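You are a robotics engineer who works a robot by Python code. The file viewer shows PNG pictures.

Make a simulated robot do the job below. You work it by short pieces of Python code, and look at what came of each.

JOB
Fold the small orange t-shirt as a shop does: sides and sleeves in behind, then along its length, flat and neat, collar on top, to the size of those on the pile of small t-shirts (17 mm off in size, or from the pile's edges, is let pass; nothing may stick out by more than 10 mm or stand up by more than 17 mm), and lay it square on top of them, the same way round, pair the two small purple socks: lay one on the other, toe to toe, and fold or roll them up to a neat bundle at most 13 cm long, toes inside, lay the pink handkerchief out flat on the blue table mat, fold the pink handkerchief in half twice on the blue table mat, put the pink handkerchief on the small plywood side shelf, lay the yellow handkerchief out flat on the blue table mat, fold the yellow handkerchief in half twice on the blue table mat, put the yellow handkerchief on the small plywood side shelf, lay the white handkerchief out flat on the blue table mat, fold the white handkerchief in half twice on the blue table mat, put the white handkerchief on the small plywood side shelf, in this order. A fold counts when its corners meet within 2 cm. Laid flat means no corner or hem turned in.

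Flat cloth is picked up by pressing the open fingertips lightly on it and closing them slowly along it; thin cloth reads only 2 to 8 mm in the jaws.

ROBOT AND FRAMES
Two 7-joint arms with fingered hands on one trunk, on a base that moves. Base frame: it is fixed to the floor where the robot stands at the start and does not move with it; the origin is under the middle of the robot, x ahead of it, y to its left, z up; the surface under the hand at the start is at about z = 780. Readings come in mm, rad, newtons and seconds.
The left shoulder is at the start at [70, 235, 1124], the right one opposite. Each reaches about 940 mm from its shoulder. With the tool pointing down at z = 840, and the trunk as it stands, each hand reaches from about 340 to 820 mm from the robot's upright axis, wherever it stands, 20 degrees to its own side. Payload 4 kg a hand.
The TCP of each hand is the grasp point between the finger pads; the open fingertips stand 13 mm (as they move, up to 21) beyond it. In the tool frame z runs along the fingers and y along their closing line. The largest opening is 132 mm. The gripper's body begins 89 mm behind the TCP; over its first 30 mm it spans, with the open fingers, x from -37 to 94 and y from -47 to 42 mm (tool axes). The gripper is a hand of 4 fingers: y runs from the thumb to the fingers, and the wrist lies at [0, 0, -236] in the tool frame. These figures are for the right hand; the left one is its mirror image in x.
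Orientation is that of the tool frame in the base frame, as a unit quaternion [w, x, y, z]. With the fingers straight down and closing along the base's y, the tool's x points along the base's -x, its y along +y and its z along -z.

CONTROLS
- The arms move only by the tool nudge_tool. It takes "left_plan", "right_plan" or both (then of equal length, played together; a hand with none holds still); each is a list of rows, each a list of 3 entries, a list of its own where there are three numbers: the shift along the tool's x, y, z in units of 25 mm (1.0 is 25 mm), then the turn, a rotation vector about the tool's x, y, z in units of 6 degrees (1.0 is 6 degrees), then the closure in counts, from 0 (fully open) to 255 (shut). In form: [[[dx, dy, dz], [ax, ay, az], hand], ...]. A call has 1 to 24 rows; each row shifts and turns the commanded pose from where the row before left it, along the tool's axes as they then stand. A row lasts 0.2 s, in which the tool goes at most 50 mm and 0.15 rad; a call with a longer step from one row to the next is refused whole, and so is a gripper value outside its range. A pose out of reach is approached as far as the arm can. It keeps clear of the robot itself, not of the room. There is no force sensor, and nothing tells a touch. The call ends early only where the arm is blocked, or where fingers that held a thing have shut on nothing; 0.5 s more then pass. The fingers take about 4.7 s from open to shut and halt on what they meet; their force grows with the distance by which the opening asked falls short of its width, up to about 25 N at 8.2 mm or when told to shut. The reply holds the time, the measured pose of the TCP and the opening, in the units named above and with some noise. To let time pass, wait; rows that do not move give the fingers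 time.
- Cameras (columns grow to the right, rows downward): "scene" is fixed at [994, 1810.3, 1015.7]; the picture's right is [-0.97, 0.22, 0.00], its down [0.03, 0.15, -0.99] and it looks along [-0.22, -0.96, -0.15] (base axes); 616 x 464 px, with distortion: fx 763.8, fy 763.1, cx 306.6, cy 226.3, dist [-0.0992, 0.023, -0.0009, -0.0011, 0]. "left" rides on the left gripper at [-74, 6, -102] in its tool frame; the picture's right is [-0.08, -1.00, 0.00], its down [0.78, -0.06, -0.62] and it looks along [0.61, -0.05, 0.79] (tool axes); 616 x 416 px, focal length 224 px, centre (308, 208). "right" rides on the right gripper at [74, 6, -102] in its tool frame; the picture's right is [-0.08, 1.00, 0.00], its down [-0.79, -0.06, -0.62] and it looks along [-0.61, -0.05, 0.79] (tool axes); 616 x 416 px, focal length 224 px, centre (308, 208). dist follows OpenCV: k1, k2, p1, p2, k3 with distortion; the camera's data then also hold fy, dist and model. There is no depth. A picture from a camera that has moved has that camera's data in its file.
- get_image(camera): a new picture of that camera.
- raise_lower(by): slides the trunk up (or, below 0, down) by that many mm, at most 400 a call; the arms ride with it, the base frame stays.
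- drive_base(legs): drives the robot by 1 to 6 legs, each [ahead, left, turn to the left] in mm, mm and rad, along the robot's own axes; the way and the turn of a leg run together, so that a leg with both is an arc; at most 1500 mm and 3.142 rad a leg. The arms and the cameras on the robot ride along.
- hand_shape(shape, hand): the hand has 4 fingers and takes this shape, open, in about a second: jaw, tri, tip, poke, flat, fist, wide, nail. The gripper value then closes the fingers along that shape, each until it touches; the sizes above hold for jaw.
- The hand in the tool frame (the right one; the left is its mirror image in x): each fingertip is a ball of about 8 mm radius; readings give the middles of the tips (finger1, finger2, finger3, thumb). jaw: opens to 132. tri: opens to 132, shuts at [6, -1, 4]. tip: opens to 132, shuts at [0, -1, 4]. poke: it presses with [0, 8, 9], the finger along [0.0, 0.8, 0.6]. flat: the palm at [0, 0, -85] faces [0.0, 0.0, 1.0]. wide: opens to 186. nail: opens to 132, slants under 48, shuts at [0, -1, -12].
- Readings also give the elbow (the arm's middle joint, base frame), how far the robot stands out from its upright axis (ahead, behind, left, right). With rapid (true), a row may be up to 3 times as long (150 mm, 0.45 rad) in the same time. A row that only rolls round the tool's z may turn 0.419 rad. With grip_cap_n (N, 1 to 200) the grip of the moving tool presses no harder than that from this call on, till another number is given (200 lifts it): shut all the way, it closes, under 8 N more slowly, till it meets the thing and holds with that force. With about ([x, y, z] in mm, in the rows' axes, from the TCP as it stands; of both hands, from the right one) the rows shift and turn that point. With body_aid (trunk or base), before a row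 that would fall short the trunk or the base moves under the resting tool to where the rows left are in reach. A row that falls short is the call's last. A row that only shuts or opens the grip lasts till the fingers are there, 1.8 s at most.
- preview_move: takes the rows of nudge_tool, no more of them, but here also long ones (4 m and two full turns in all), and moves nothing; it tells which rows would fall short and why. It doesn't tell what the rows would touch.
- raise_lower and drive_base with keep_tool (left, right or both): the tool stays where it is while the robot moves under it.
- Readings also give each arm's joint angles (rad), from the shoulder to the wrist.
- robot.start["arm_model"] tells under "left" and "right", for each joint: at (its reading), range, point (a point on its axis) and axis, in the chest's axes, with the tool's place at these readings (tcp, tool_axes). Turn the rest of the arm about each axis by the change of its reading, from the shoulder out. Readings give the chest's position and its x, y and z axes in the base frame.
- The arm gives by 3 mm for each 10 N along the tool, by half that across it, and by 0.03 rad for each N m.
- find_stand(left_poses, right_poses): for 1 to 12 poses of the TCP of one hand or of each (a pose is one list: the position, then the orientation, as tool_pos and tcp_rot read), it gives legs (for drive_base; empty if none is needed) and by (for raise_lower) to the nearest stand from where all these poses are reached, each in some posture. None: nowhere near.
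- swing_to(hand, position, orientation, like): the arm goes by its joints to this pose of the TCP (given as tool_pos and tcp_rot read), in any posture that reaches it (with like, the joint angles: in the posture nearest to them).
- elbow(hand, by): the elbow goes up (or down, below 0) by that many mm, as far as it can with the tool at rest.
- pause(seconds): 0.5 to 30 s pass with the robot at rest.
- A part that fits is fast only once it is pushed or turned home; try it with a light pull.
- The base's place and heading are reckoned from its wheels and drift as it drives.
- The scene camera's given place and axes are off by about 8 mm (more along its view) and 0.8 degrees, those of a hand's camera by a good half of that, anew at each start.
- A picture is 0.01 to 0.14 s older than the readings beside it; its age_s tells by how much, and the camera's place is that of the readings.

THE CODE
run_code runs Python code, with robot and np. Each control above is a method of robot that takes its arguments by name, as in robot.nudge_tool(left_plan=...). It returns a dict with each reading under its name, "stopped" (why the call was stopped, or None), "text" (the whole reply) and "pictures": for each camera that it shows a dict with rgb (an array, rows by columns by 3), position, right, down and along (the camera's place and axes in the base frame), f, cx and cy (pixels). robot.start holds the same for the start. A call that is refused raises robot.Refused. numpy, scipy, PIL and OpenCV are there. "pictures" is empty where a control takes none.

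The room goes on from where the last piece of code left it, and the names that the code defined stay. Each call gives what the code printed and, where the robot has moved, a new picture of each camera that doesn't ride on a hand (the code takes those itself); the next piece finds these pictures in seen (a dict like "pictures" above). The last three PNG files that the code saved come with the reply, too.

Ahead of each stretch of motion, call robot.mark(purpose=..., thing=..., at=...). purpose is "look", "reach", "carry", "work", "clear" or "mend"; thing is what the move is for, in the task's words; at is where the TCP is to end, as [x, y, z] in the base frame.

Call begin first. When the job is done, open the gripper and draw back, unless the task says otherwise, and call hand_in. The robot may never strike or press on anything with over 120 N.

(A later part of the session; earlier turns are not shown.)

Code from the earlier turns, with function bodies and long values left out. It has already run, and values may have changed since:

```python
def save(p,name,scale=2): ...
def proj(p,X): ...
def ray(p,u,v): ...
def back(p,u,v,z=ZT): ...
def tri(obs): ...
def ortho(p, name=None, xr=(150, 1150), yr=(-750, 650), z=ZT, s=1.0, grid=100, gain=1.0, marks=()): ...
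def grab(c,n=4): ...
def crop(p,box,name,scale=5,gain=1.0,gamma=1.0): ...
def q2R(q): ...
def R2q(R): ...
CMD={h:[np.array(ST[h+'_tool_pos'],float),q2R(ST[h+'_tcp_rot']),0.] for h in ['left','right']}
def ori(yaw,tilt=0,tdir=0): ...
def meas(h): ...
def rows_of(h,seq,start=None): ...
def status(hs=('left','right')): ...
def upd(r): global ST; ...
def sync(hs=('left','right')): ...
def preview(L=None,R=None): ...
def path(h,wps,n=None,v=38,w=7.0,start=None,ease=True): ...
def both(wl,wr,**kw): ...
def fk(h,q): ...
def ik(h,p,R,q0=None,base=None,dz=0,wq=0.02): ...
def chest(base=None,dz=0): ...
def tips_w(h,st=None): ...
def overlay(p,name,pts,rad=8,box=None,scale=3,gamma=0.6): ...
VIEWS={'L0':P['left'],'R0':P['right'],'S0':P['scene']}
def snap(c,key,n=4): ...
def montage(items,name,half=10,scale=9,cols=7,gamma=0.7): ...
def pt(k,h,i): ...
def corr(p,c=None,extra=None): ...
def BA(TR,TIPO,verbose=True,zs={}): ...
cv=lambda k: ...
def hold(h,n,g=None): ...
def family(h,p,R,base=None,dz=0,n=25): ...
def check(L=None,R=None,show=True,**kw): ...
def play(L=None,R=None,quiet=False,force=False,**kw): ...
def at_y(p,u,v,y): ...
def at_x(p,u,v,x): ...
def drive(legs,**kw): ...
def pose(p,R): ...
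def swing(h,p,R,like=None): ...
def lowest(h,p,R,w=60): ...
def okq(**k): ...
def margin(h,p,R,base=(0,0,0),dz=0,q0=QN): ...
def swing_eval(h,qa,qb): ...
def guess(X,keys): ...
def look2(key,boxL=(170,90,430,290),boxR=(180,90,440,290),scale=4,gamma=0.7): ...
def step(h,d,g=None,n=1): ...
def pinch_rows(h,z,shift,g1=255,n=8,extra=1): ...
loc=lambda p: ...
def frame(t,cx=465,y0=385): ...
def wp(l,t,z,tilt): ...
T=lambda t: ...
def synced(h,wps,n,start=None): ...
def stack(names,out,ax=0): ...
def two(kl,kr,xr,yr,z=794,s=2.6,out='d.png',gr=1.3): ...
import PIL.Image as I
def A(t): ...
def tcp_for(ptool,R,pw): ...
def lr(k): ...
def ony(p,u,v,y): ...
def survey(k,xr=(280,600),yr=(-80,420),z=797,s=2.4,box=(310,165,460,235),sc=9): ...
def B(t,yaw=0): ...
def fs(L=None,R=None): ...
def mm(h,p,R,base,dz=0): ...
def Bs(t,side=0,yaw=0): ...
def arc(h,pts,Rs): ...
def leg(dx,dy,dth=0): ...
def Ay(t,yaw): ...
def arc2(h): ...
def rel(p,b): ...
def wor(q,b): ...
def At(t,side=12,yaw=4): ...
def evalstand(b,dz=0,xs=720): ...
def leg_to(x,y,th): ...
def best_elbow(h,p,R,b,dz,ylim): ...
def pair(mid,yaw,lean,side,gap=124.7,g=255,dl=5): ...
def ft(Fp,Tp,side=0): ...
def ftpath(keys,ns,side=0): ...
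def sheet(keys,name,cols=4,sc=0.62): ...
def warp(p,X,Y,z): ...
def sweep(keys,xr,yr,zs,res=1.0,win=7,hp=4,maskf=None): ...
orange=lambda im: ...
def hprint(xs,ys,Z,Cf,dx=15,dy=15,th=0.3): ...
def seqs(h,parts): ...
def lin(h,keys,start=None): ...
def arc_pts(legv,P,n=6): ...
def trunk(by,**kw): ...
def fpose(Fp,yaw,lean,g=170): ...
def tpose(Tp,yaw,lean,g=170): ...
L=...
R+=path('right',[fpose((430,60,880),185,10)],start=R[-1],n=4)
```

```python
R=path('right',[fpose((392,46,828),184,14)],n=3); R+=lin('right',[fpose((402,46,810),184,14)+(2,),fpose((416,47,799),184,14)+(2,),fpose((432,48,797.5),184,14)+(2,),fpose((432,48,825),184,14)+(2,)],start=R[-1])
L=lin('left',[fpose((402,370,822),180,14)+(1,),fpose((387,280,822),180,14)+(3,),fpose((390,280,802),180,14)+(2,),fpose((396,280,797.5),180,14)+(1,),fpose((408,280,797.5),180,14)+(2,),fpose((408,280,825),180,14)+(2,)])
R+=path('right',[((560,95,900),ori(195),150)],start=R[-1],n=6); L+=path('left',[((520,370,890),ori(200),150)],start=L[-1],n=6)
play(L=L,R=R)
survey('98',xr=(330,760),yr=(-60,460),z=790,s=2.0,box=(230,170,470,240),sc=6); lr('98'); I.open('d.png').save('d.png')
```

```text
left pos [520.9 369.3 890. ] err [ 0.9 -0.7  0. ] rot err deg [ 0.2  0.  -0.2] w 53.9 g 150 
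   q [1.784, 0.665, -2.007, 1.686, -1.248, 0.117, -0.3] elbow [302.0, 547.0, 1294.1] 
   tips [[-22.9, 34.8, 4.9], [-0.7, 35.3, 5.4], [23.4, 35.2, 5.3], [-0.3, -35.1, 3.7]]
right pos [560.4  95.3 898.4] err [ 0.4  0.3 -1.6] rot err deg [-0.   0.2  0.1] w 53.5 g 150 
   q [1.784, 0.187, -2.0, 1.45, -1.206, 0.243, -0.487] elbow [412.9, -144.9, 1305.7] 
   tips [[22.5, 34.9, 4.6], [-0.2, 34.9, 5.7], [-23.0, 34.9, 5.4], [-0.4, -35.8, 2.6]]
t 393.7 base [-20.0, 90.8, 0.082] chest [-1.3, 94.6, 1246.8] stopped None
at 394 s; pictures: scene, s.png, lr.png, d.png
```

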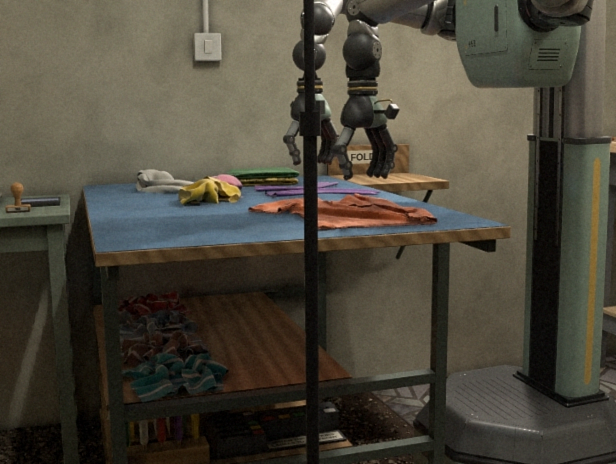

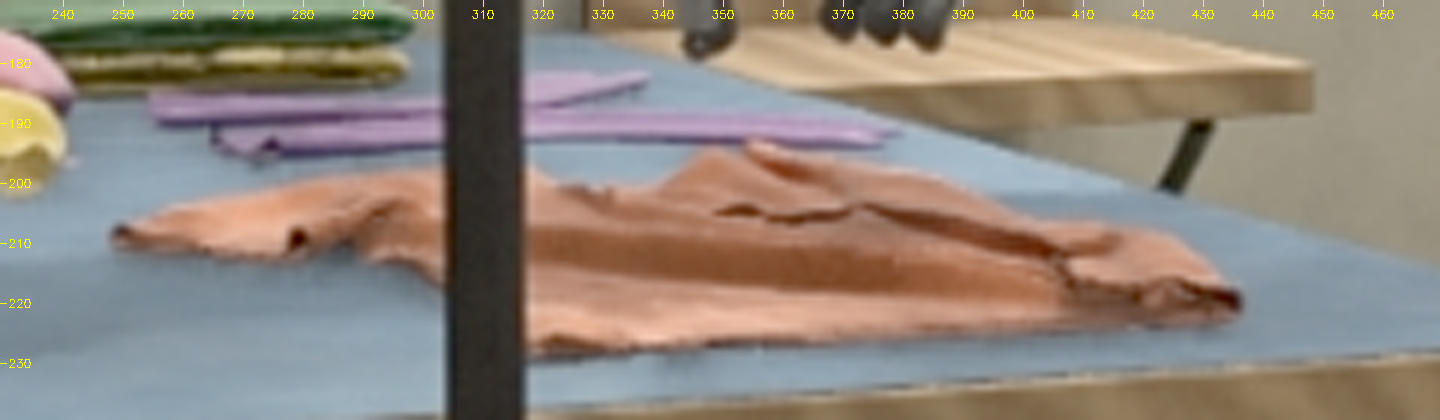

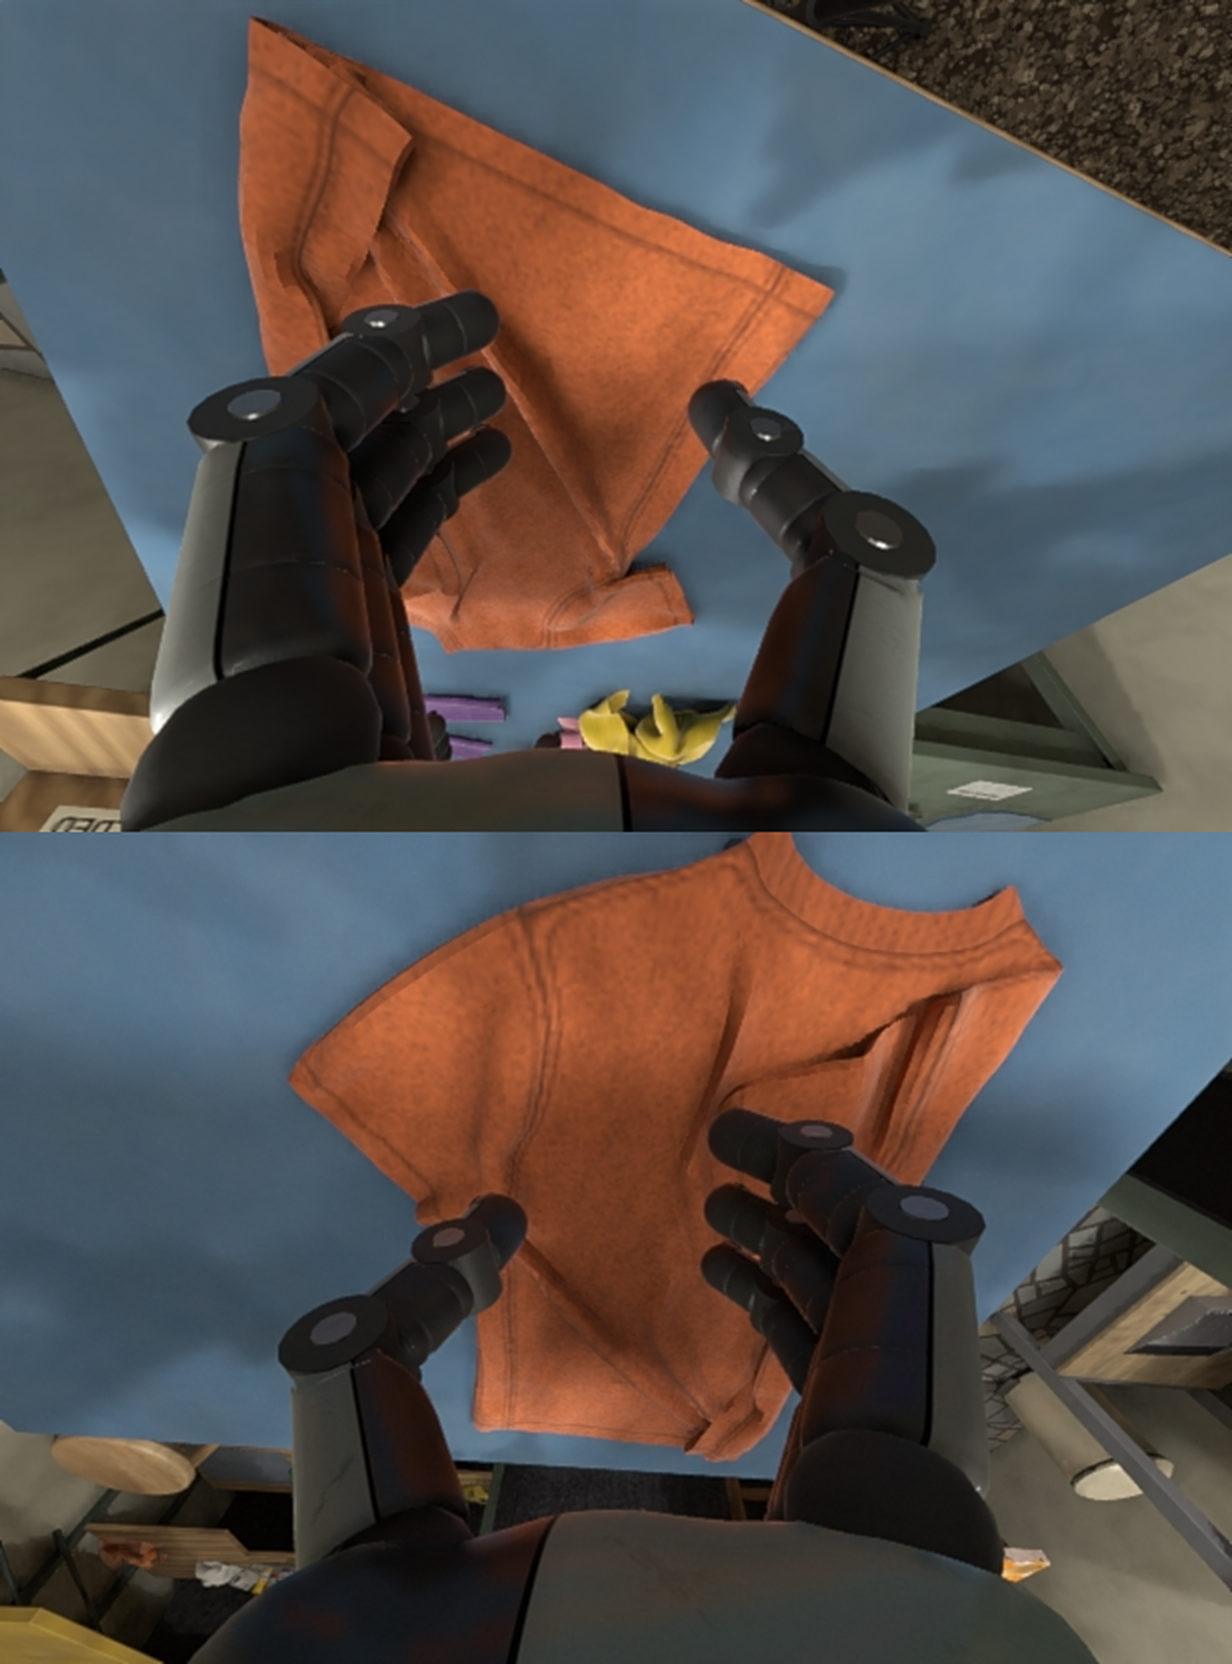

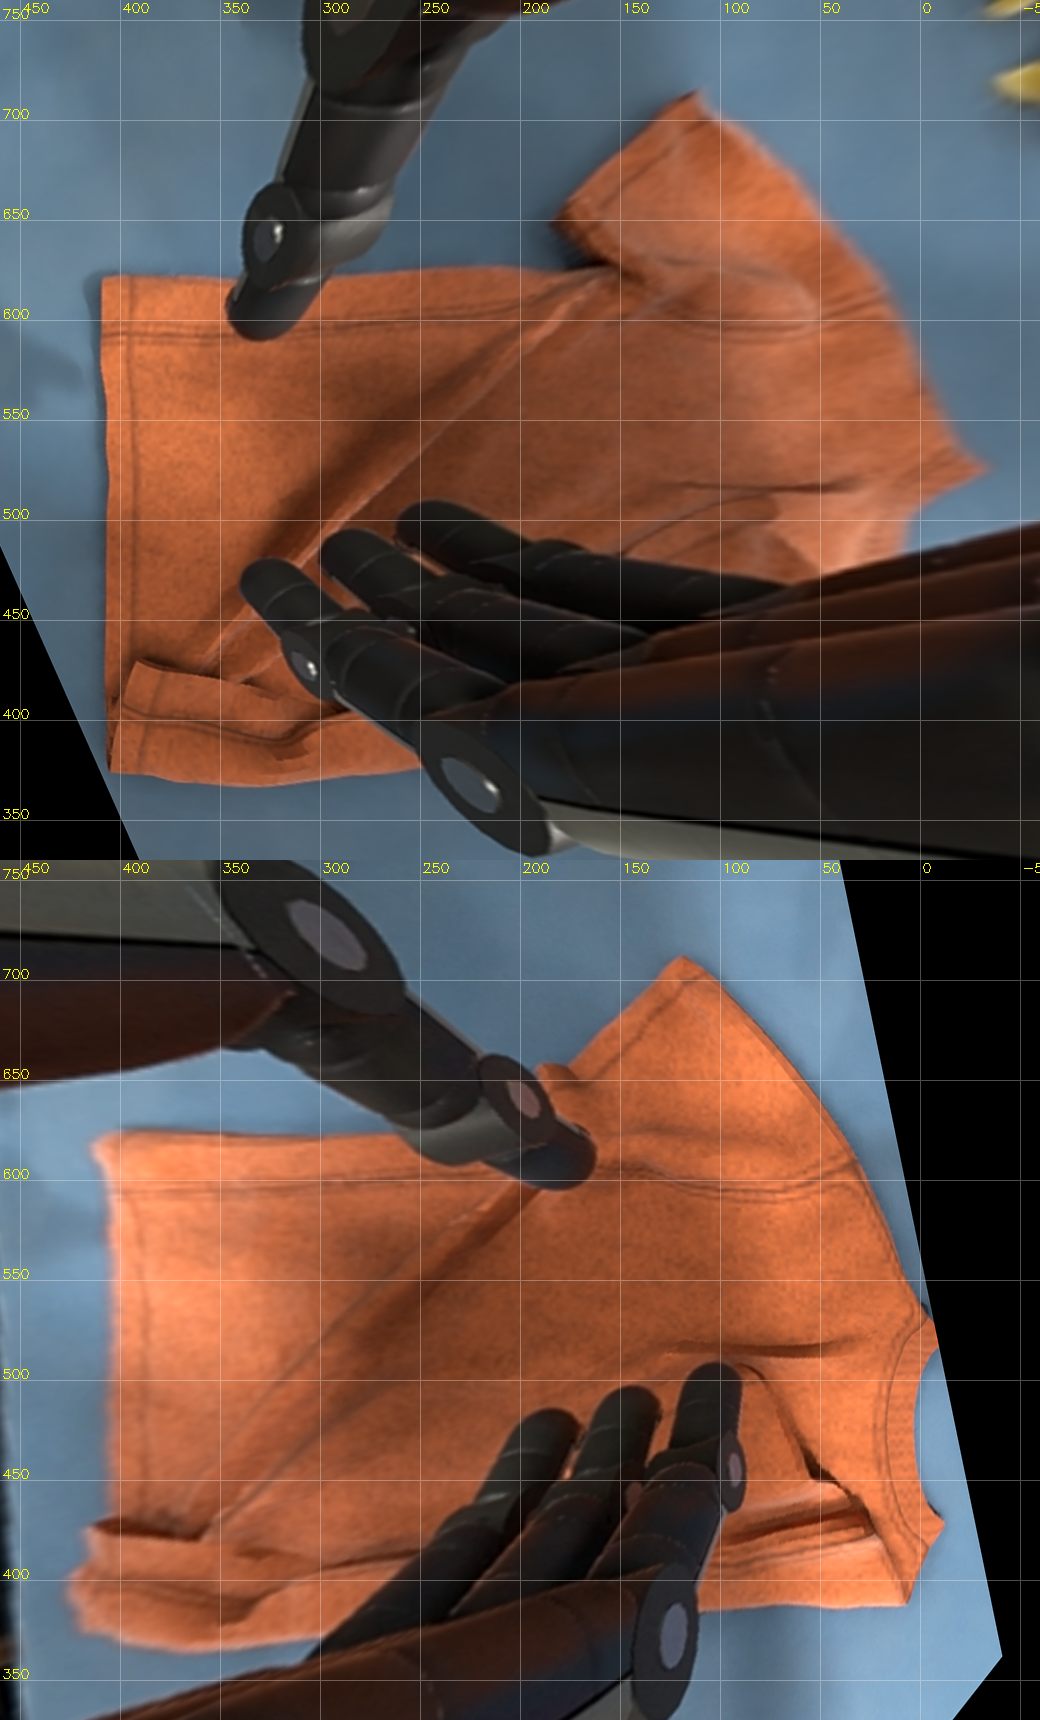

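```python
L=path('left',[fpose((515,352,815),195,14)],n=3); L+=lin('left',[fpose((517,352,794.8),195,14)+(2,),fpose((552,358,794.5),195,14)+(4,),fpose((552,358,820),195,14)+(1,)],start=L[-1])
R=path('right',[fpose((470,98,818),200,14)],n=3); R+=lin('right',[fpose((472,98,798.2),200,14)+(2,),fpose((496,100,798),200,14)+(4,),fpose((496,100,820),200,14)+(1,)],start=R[-1])
L+=path('left',[((585,380,880),ori(215),160)],start=L[-1],n=5); R+=path('right',[((640,100,880),ori(195),160)],start=R[-1],n=5)
play(L=L,R=R)
survey('99',xr=(330,760),yr=(-60,460),z=790,s=2.0,box=(230,170,470,240),sc=6); lr('99'); I.open('d.png').save('d.png')
```

```text
left pos [585.7 379.5 879.6] err [ 0.7 -0.5 -0.4] rot err deg [-0.   0.  -0.2] w 49.7 g 160 
   q [1.688, 0.545, -1.95, 1.344, -1.272, 0.155, -0.237] elbow [328.9, 512.0, 1275.0] 
   tips [[-23.0, 32.6, 4.8], [-0.2, 31.9, 5.2], [22.8, 31.9, 5.2], [-0.2, -33.8, 3.3]]
right pos [639.3 100.6 878.4] err [-0.7  0.6 -1.6] rot err deg [-0.1  0.5  0.2] w 49.3 g 160 
   q [1.693, 0.005, -2.094, 0.953, -1.197, 0.391, -0.763] elbow [413.1, -82.9, 1276.9] 
   tips [[22.7, 33.6, 5.4], [0.4, 33.4, 5.1], [-23.4, 31.3, 5.1], [-0.7, -33.7, 3.4]]
t 397.7 base [-20.1, 90.8, 0.082] chest [-1.0, 94.7, 1251.5] stopped None
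at 398 s; pictures: scene, s.png, lr.png, d.png
```

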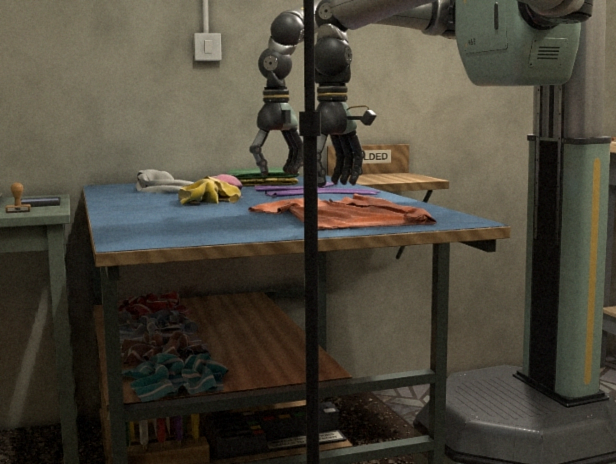

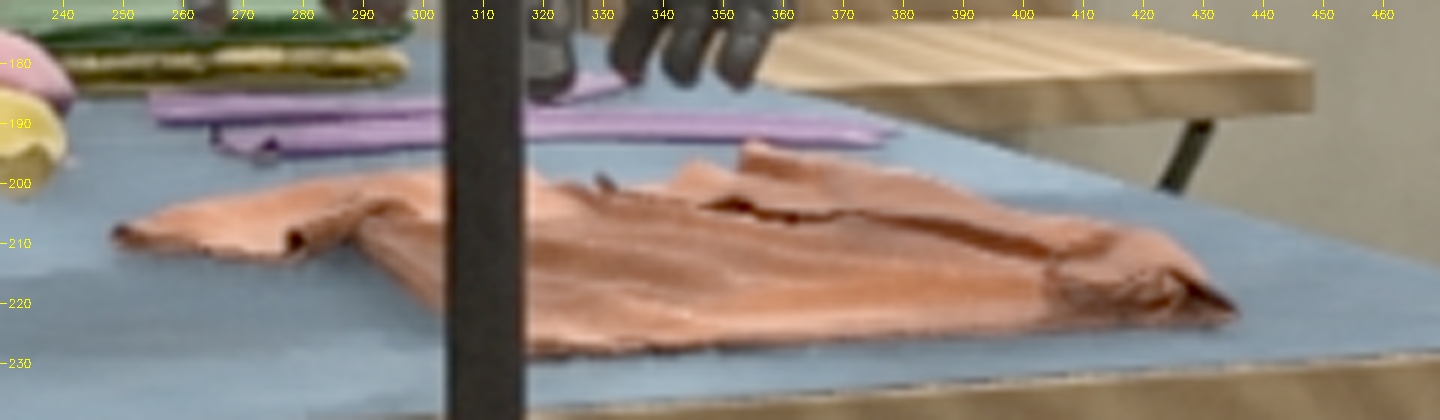

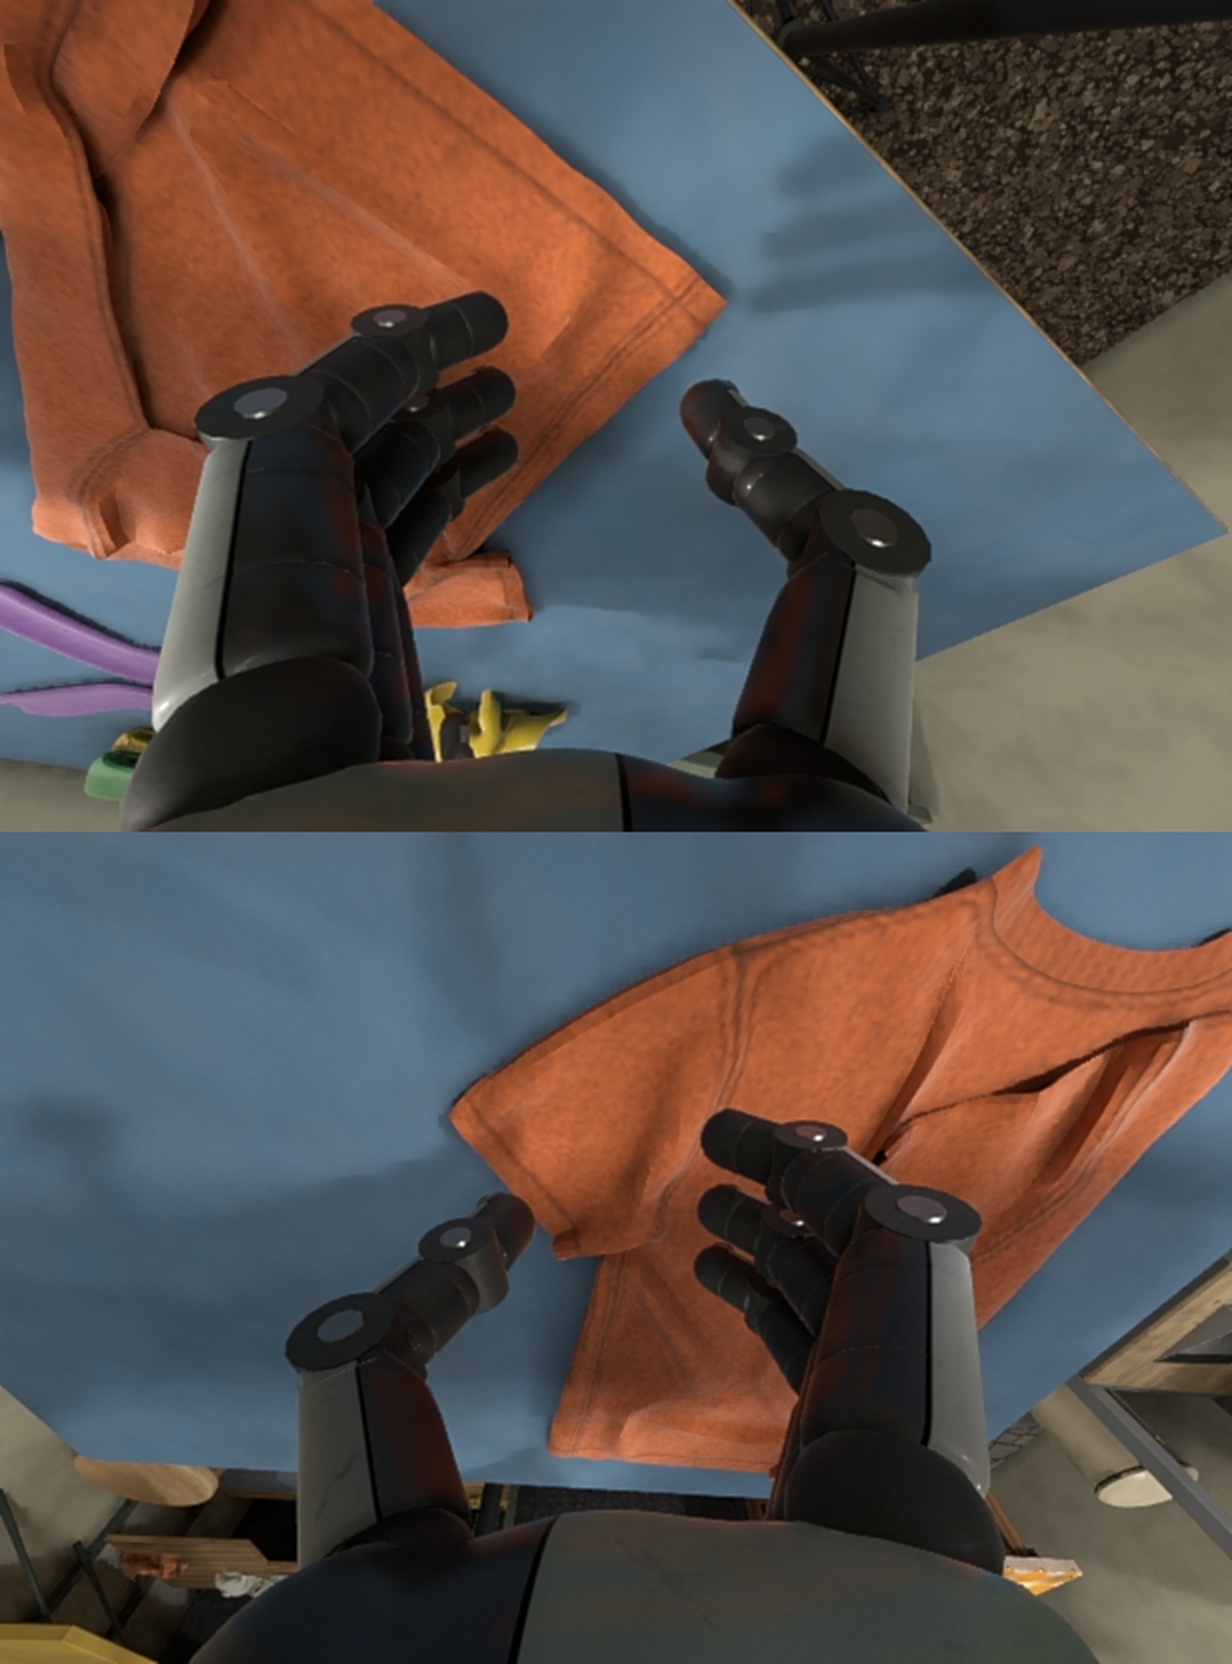

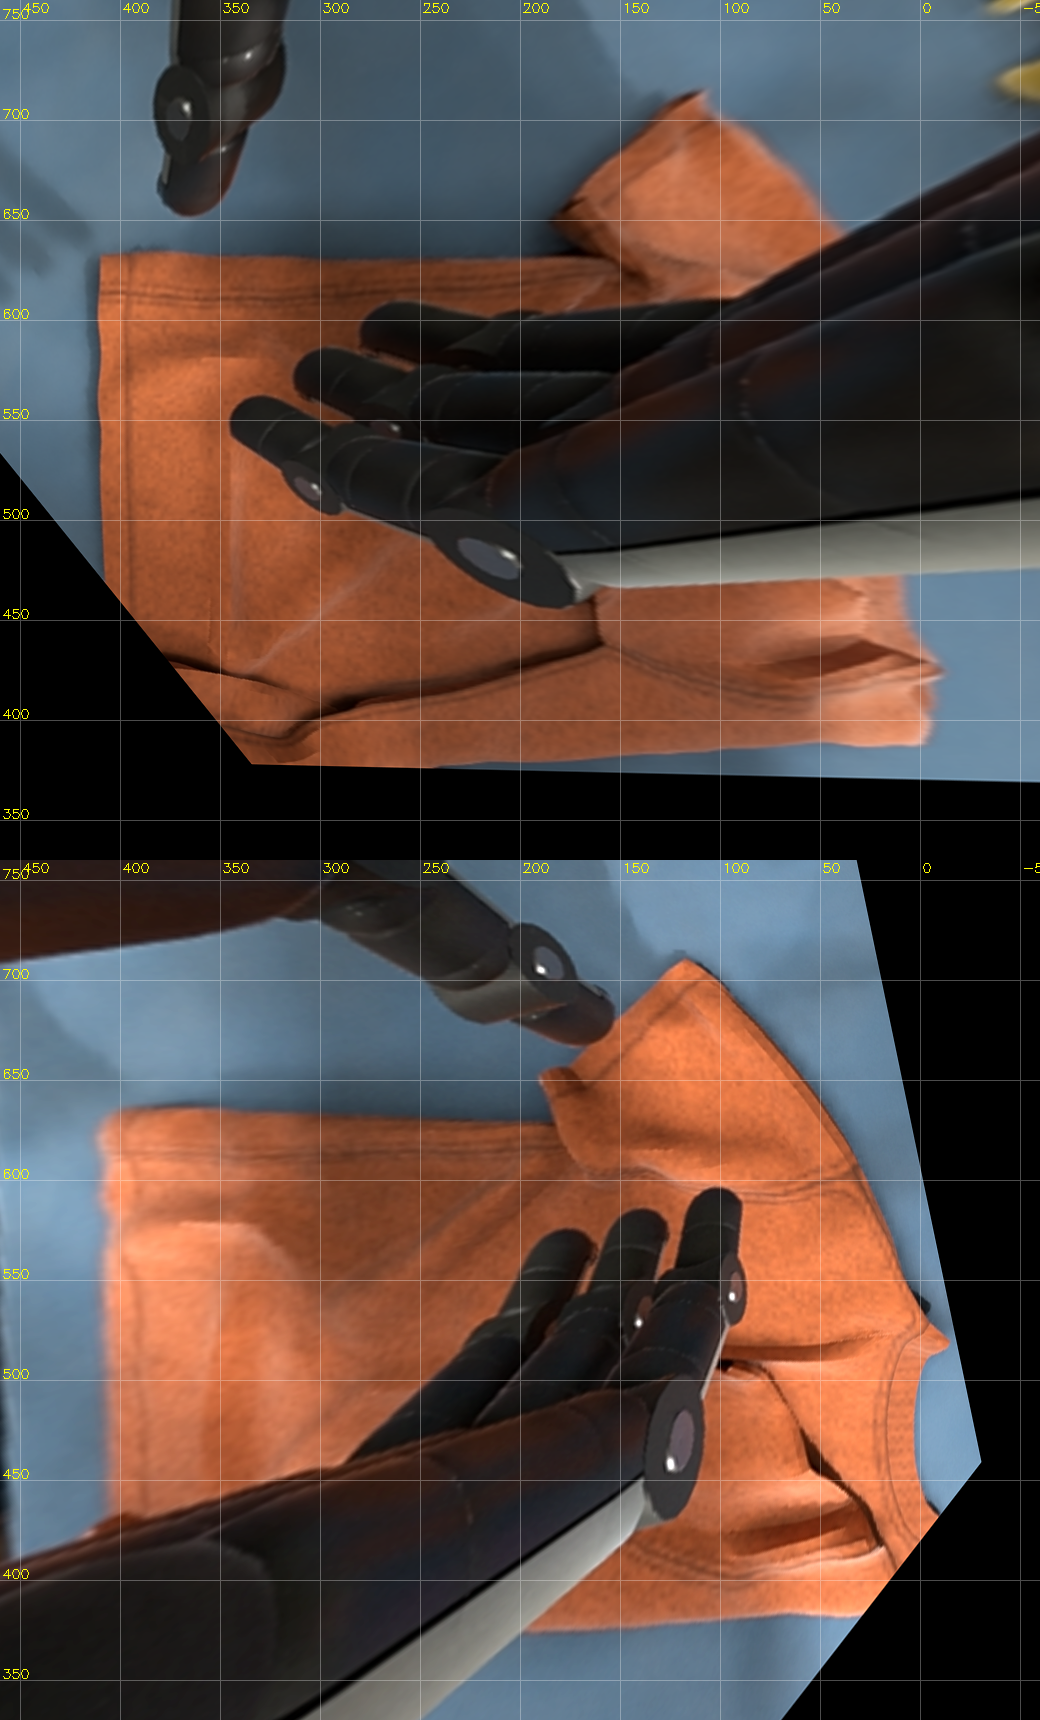

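```python
robot.mark(purpose='reach',thing='small orange t-shirt',at=[608,386,798])
drive([leg_to(28,74,0.14)])
L,R=both([tpose((627,405,835),225,2,178)],[tpose((704,118,835),180,2,178)]); play(L=L,R=R)
survey('100',xr=(500,760),yr=(40,460),z=788,s=2.6,box=(230,170,470,240),sc=6); I.open('d.png').save('d.png')
```

```text
['robot x, y, heading: [6.2, 82.0, 0.11]', 'stands out: [730.0, 290.0, 470.0, 300.0]', "stopped in leg 1: the robot was blocked (the scanner: something stands in the base's way); the commanded pose is now the measured one"]
left pos [602.  387.8 879.7] err [0. 0. 0.] rot err deg [0. 0. 0.] w 49.7 g 160 
   q [1.688, 0.546, -1.95, 1.344, -1.272, 0.155, -0.239] elbow [341.9, 513.1, 1275.3] 
   tips [[-23.0, 32.6, 4.8], [-0.2, 31.9, 5.2], [22.8, 31.9, 5.2], [-0.2, -33.8, 3.3]]
right pos [663.3 110.1 878.2] err [0. 0. 0.] rot err deg [0. 0. 0.] w 49.3 g 160 
   q [1.693, 0.005, -2.096, 0.953, -1.197, 0.391, -0.763] elbow [443.0, -79.9, 1277.2] 
   tips [[22.7, 33.6, 5.4], [0.4, 33.4, 5.1], [-23.4, 31.3, 5.1], [-0.7, -33.7, 3.4]]
t 400.8 base [6.2, 82.0, 0.11] chest [23.6, 86.4, 1251.4] stopped stopped in leg 1: the robot was blocked (the scanner: something stands in the base's way); the commanded pose is now the measured one
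left pos [606.2 384.  841.3] err [ 0.  -0.2  1.5] rot err deg [ 0.  -0.2  0.2] w 39.9 g 178 
   q [1.597, 0.508, -1.934, 1.237, -1.237, 0.155, -0.143] elbow [350.1, 502.0, 1248.0] 
   tips [[-23.2, 27.9, 4.9], [0.4, 28.7, 5.5], [22.9, 27.8, 4.6], [0.6, -29.2, 2.6]]
right pos [675.1 117.8 840.4] err [ 0.6 -0.2  0.6] rot err deg [-0.2  0.2  0.2] w 38.8 g 178 
   q [1.573, -0.129, -2.159, 0.644, -1.208, 0.48, -0.611] elbow [432.0, -35.9, 1234.1] 
   tips [[23.2, 28.4, 5.4], [0.4, 27.8, 5.5], [-23.2, 27.7, 5.5], [-0.5, -28.0, 3.7]]
t 402.9 base [6.3, 82.0, 0.11] chest [23.5, 86.5, 1251.9] stopped None
at 403 s; pictures: scene, _b.png, s.png, d.png
```

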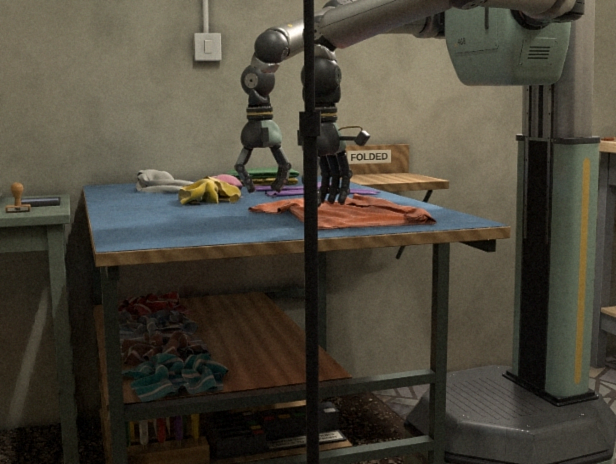

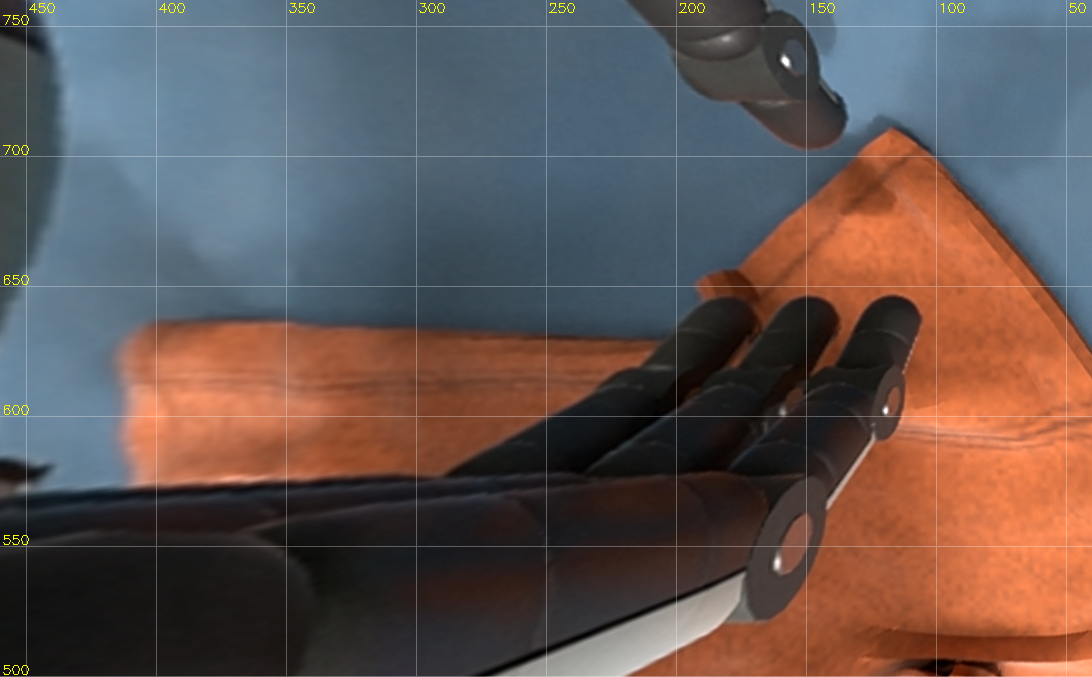

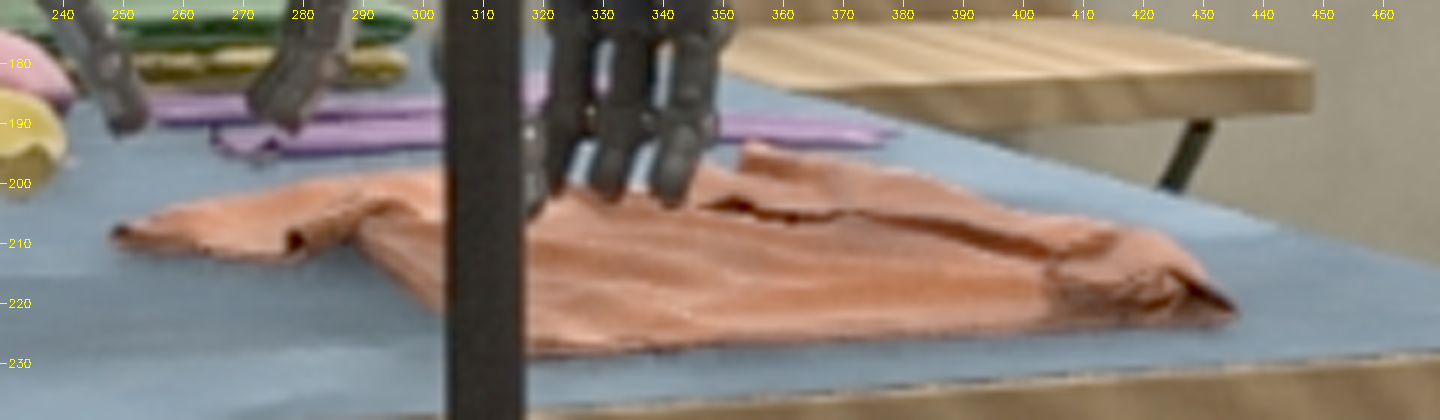

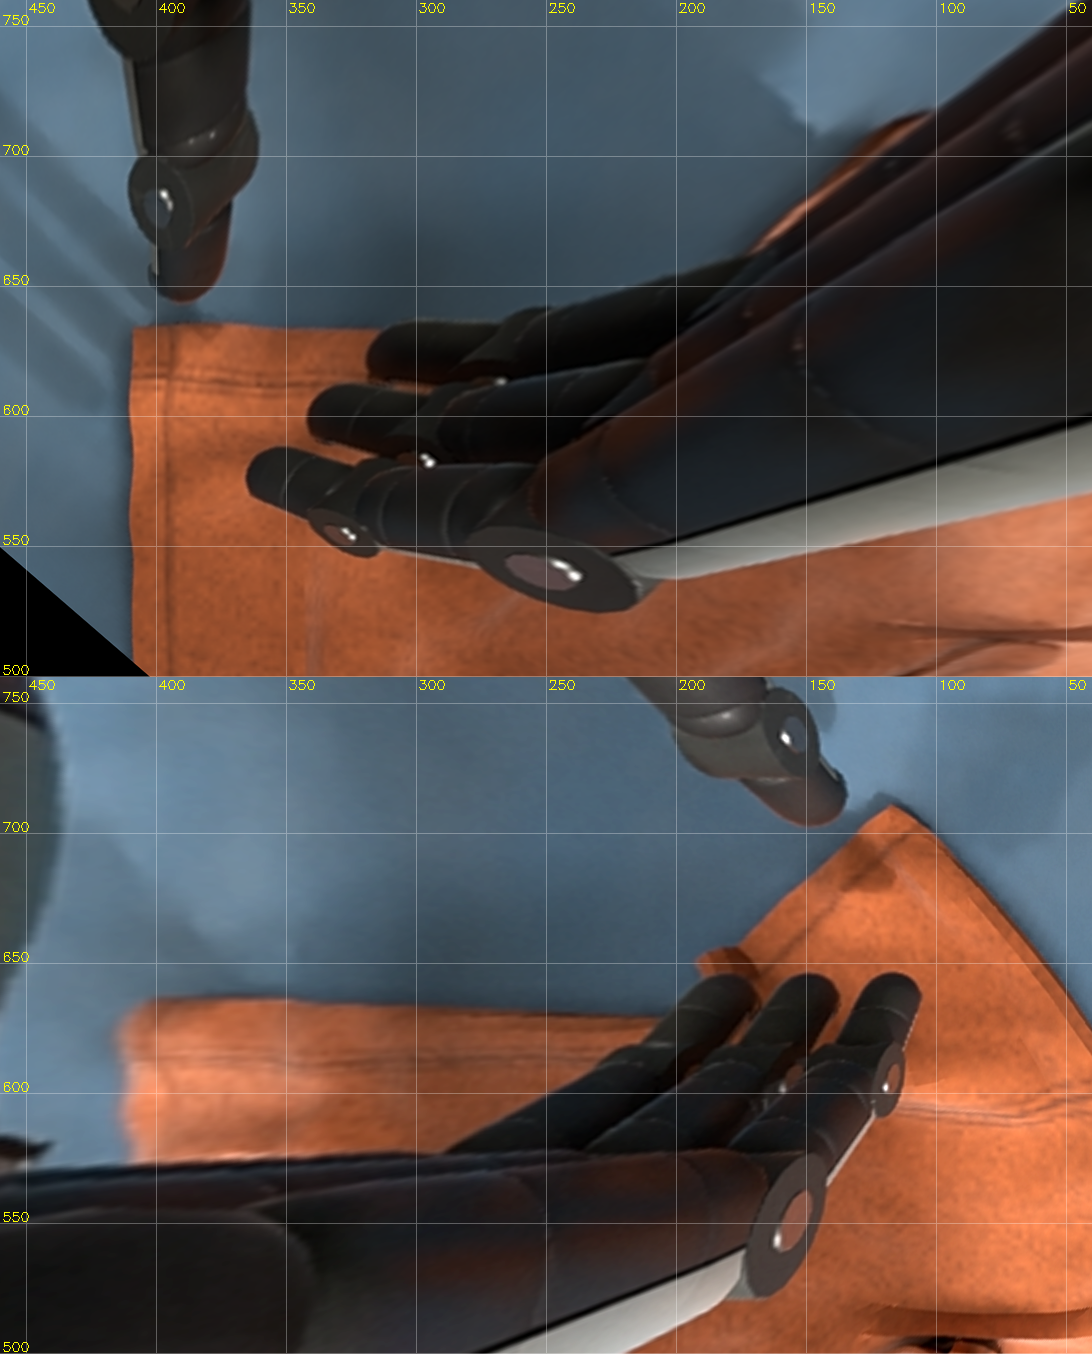

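```python
def pinch(h,Tp,yaw,g=178,lean=2,shift=17,n=8,nd=3):
    P=tpose(Tp,yaw,lean,g); s=path(h,[P],n=nd); u=np.array([np.cos(np.radians(yaw)),np.sin(np.radians(yaw)),0])
    return s+lin(h,[(P[0]+u*shift,P[1],255,n),(P[0]+u*shift,P[1],255,1)],start=s[-1])
robot.mark(purpose='work',thing='small orange t-shirt',at=[491,372,806])
L=pinch('left',(628,403,790.8),225); R=pinch('right',(703,117,791.2),180); play(L=L,R=R)
L=path('left',[(CMD['left'][0]+[-8,0,22],ori(215),255)],n=3); R=path('right',[(CMD['right'][0]+[-15,0,35],ori(180),255)],n=3); play(L=L,R=R)
snap('left','L101');snap('right','R101');lr('101'); snap('scene','S101',n=10); crop(VIEWS['S101'],(230,150,470,240),'s.png',6,gamma=0.6)
```

```text
left pos [595.8 370.5 798.3] err [0.7 0.4 2.7] rot err deg [ 0.  -0.2  0.2] w 1.4 g 255.0 
   q [1.522, 0.489, -1.939, 1.234, -1.178, 0.105, -0.12] elbow [352.2, 496.1, 1223.0] 
   tips [[-23.4, -1.7, 0.3], [0.5, 10.7, 5.4], [22.9, -2.4, 0.4], [0.3, 0.8, -2.8]]
right pos [658.4 117.4 797.8] err [1.9 0.4 1.8] rot err deg [-0.1  0.   0. ] w 4.5 g 255.0 
   q [1.534, -0.091, -2.185, 0.752, -1.108, 0.422, -0.511] elbow [435.0, -49.1, 1219.0] 
   tips [[23.7, -1.0, 0.0], [-0.4, 13.6, 6.3], [-23.2, -2.0, 1.0], [0.3, -1.2, -2.1]]
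t 405.8 base [6.3, 82.0, 0.112] chest [22.8, 86.7, 1250.6] stopped None
['stopped in row 3 (left hand): the held thing left the tool; the commanded pose is now the measured one']
STOPPED stopped in row 3 (left hand): the held thing left the tool; the commanded pose is now the measured one
left pos [586.9 370.1 819.2] err [-0.2 -0.   1.6] rot err deg [ 0.3 -0.   0.2] w 0.0 g 255 
   q [1.578, 0.525, -1.957, 1.358, -1.19, 0.07, -0.218] elbow [346.0, 508.0, 1240.2] 
   tips [[-23.2, 0.2, 3.3], [0.1, 10.2, 7.4], [22.1, -0.2, 3.6], [0.0, 0.6, 0.1]]
right pos [642.7 118.3 830.6] err [ 1.2  1.3 -0.4] rot err deg [ 0.1 -0.2  0. ] w 0.0 g 255 
   q [1.618, 0.023, -2.086, 1.025, -1.134, 0.284, -0.403] elbow [445.0, -86.0, 1251.2] 
   tips [[22.7, -7.3, -0.6], [0.5, 15.0, 8.2], [-22.7, -6.5, -1.0], [0.2, 1.8, -2.1]]
t 408.4 base [6.3, 82.0, 0.11] chest [23.3, 86.5, 1250.5] stopped stopped in row 3 (left hand): the held thing left the tool; the commanded pose is now the measured one
Traceback (most recent call last):
  File "code178", line 6, in <module>
    L=path('left',[(CMD['left'][0]+[-8,0,22],ori(215),255)],n=3); R=path('right',[(CMD['right'][0]+[-15,0,35],ori(180),255)],n=3); play(L=L,R=R)
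                                                                                                                                   ~~~~^^^^^^^^^
  File "code12", line 24, in play
    print('STOPPED',r['stopped']); status(seqs.keys()); sync(seqs.keys()); raise RuntimeError('stopped')
                                                                           ^^^^^^^^^^^^^^^^^^^^^^^^^^^^^
RuntimeError: stopped
at 409 s; pictures: scene
```

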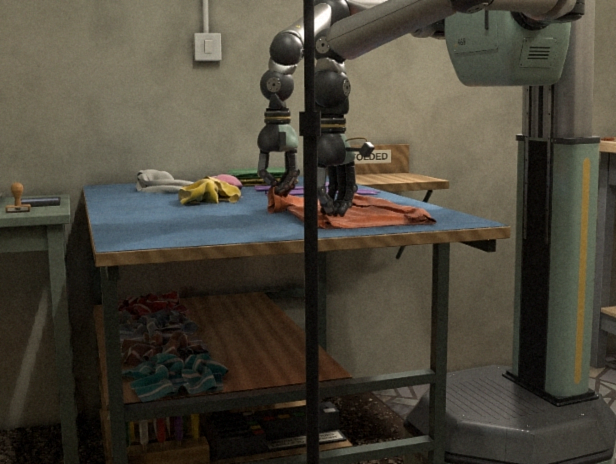

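```python
snap('left','L101');snap('right','R101');lr('101'); snap('scene','S101',n=10); crop(VIEWS['S101'],(230,150,470,240),'s.png',6,gamma=0.6)
```

```text
at 411 s; pictures: lr.png, s.png
```

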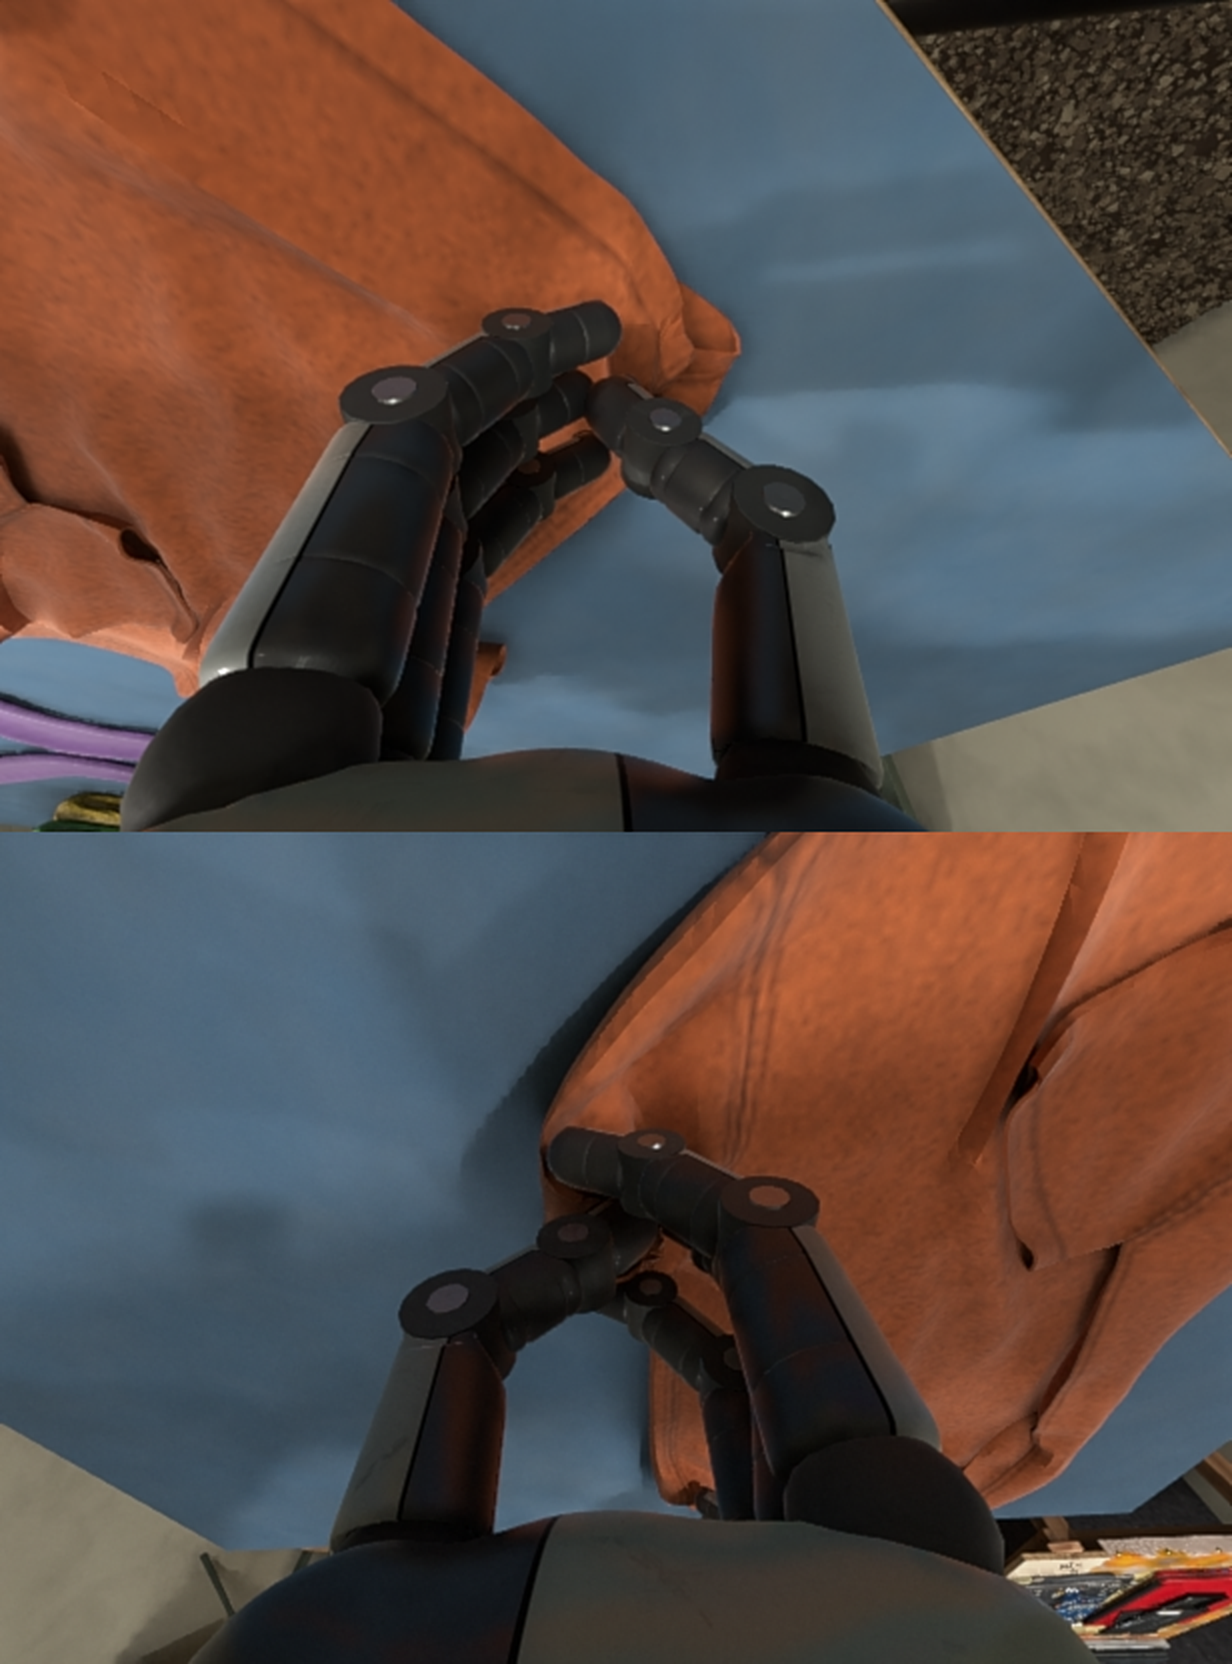

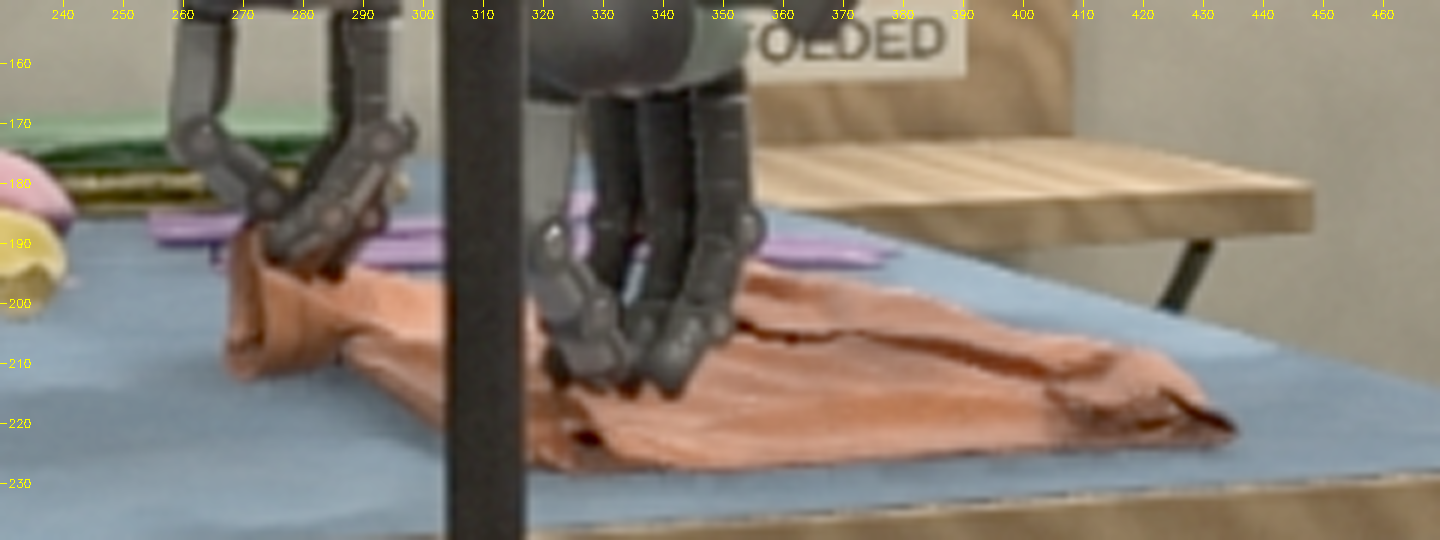

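```python
robot.mark(purpose='mend',thing='small orange t-shirt',at=[603,380,798])
play(L=lin('left',[tpose((626,403,835),222,2,160)+(5,)]))
snap('left','L102',n=6); ortho(cv('L102'),'a.png',z=790,xr=(520,680),yr=(300,450),s=6,grid=25)
snap('scene','S102',n=10); crop(VIEWS['S102'],(260,180,380,240),'s.png',10,gamma=0.6)
```

```text
left pos [600.6 379.4 840.2] err [-0.  -0.8  0.2] rot err deg [-0.2 -0.3 -0.3] w 32.5 g 160.0 
   q [1.595, 0.52, -1.925, 1.272, -1.239, 0.143, -0.183] elbow [348.1, 506.3, 1247.1] 
   tips [[-23.9, 24.3, 5.2], [0.9, 23.8, 5.9], [22.8, 24.1, 5.0], [0.6, -25.1, 3.7]]
t 412.1 base [6.3, 82.0, 0.11] chest [23.6, 86.3, 1250.7] stopped None
at 412 s; pictures: scene, a.png, s.png
```

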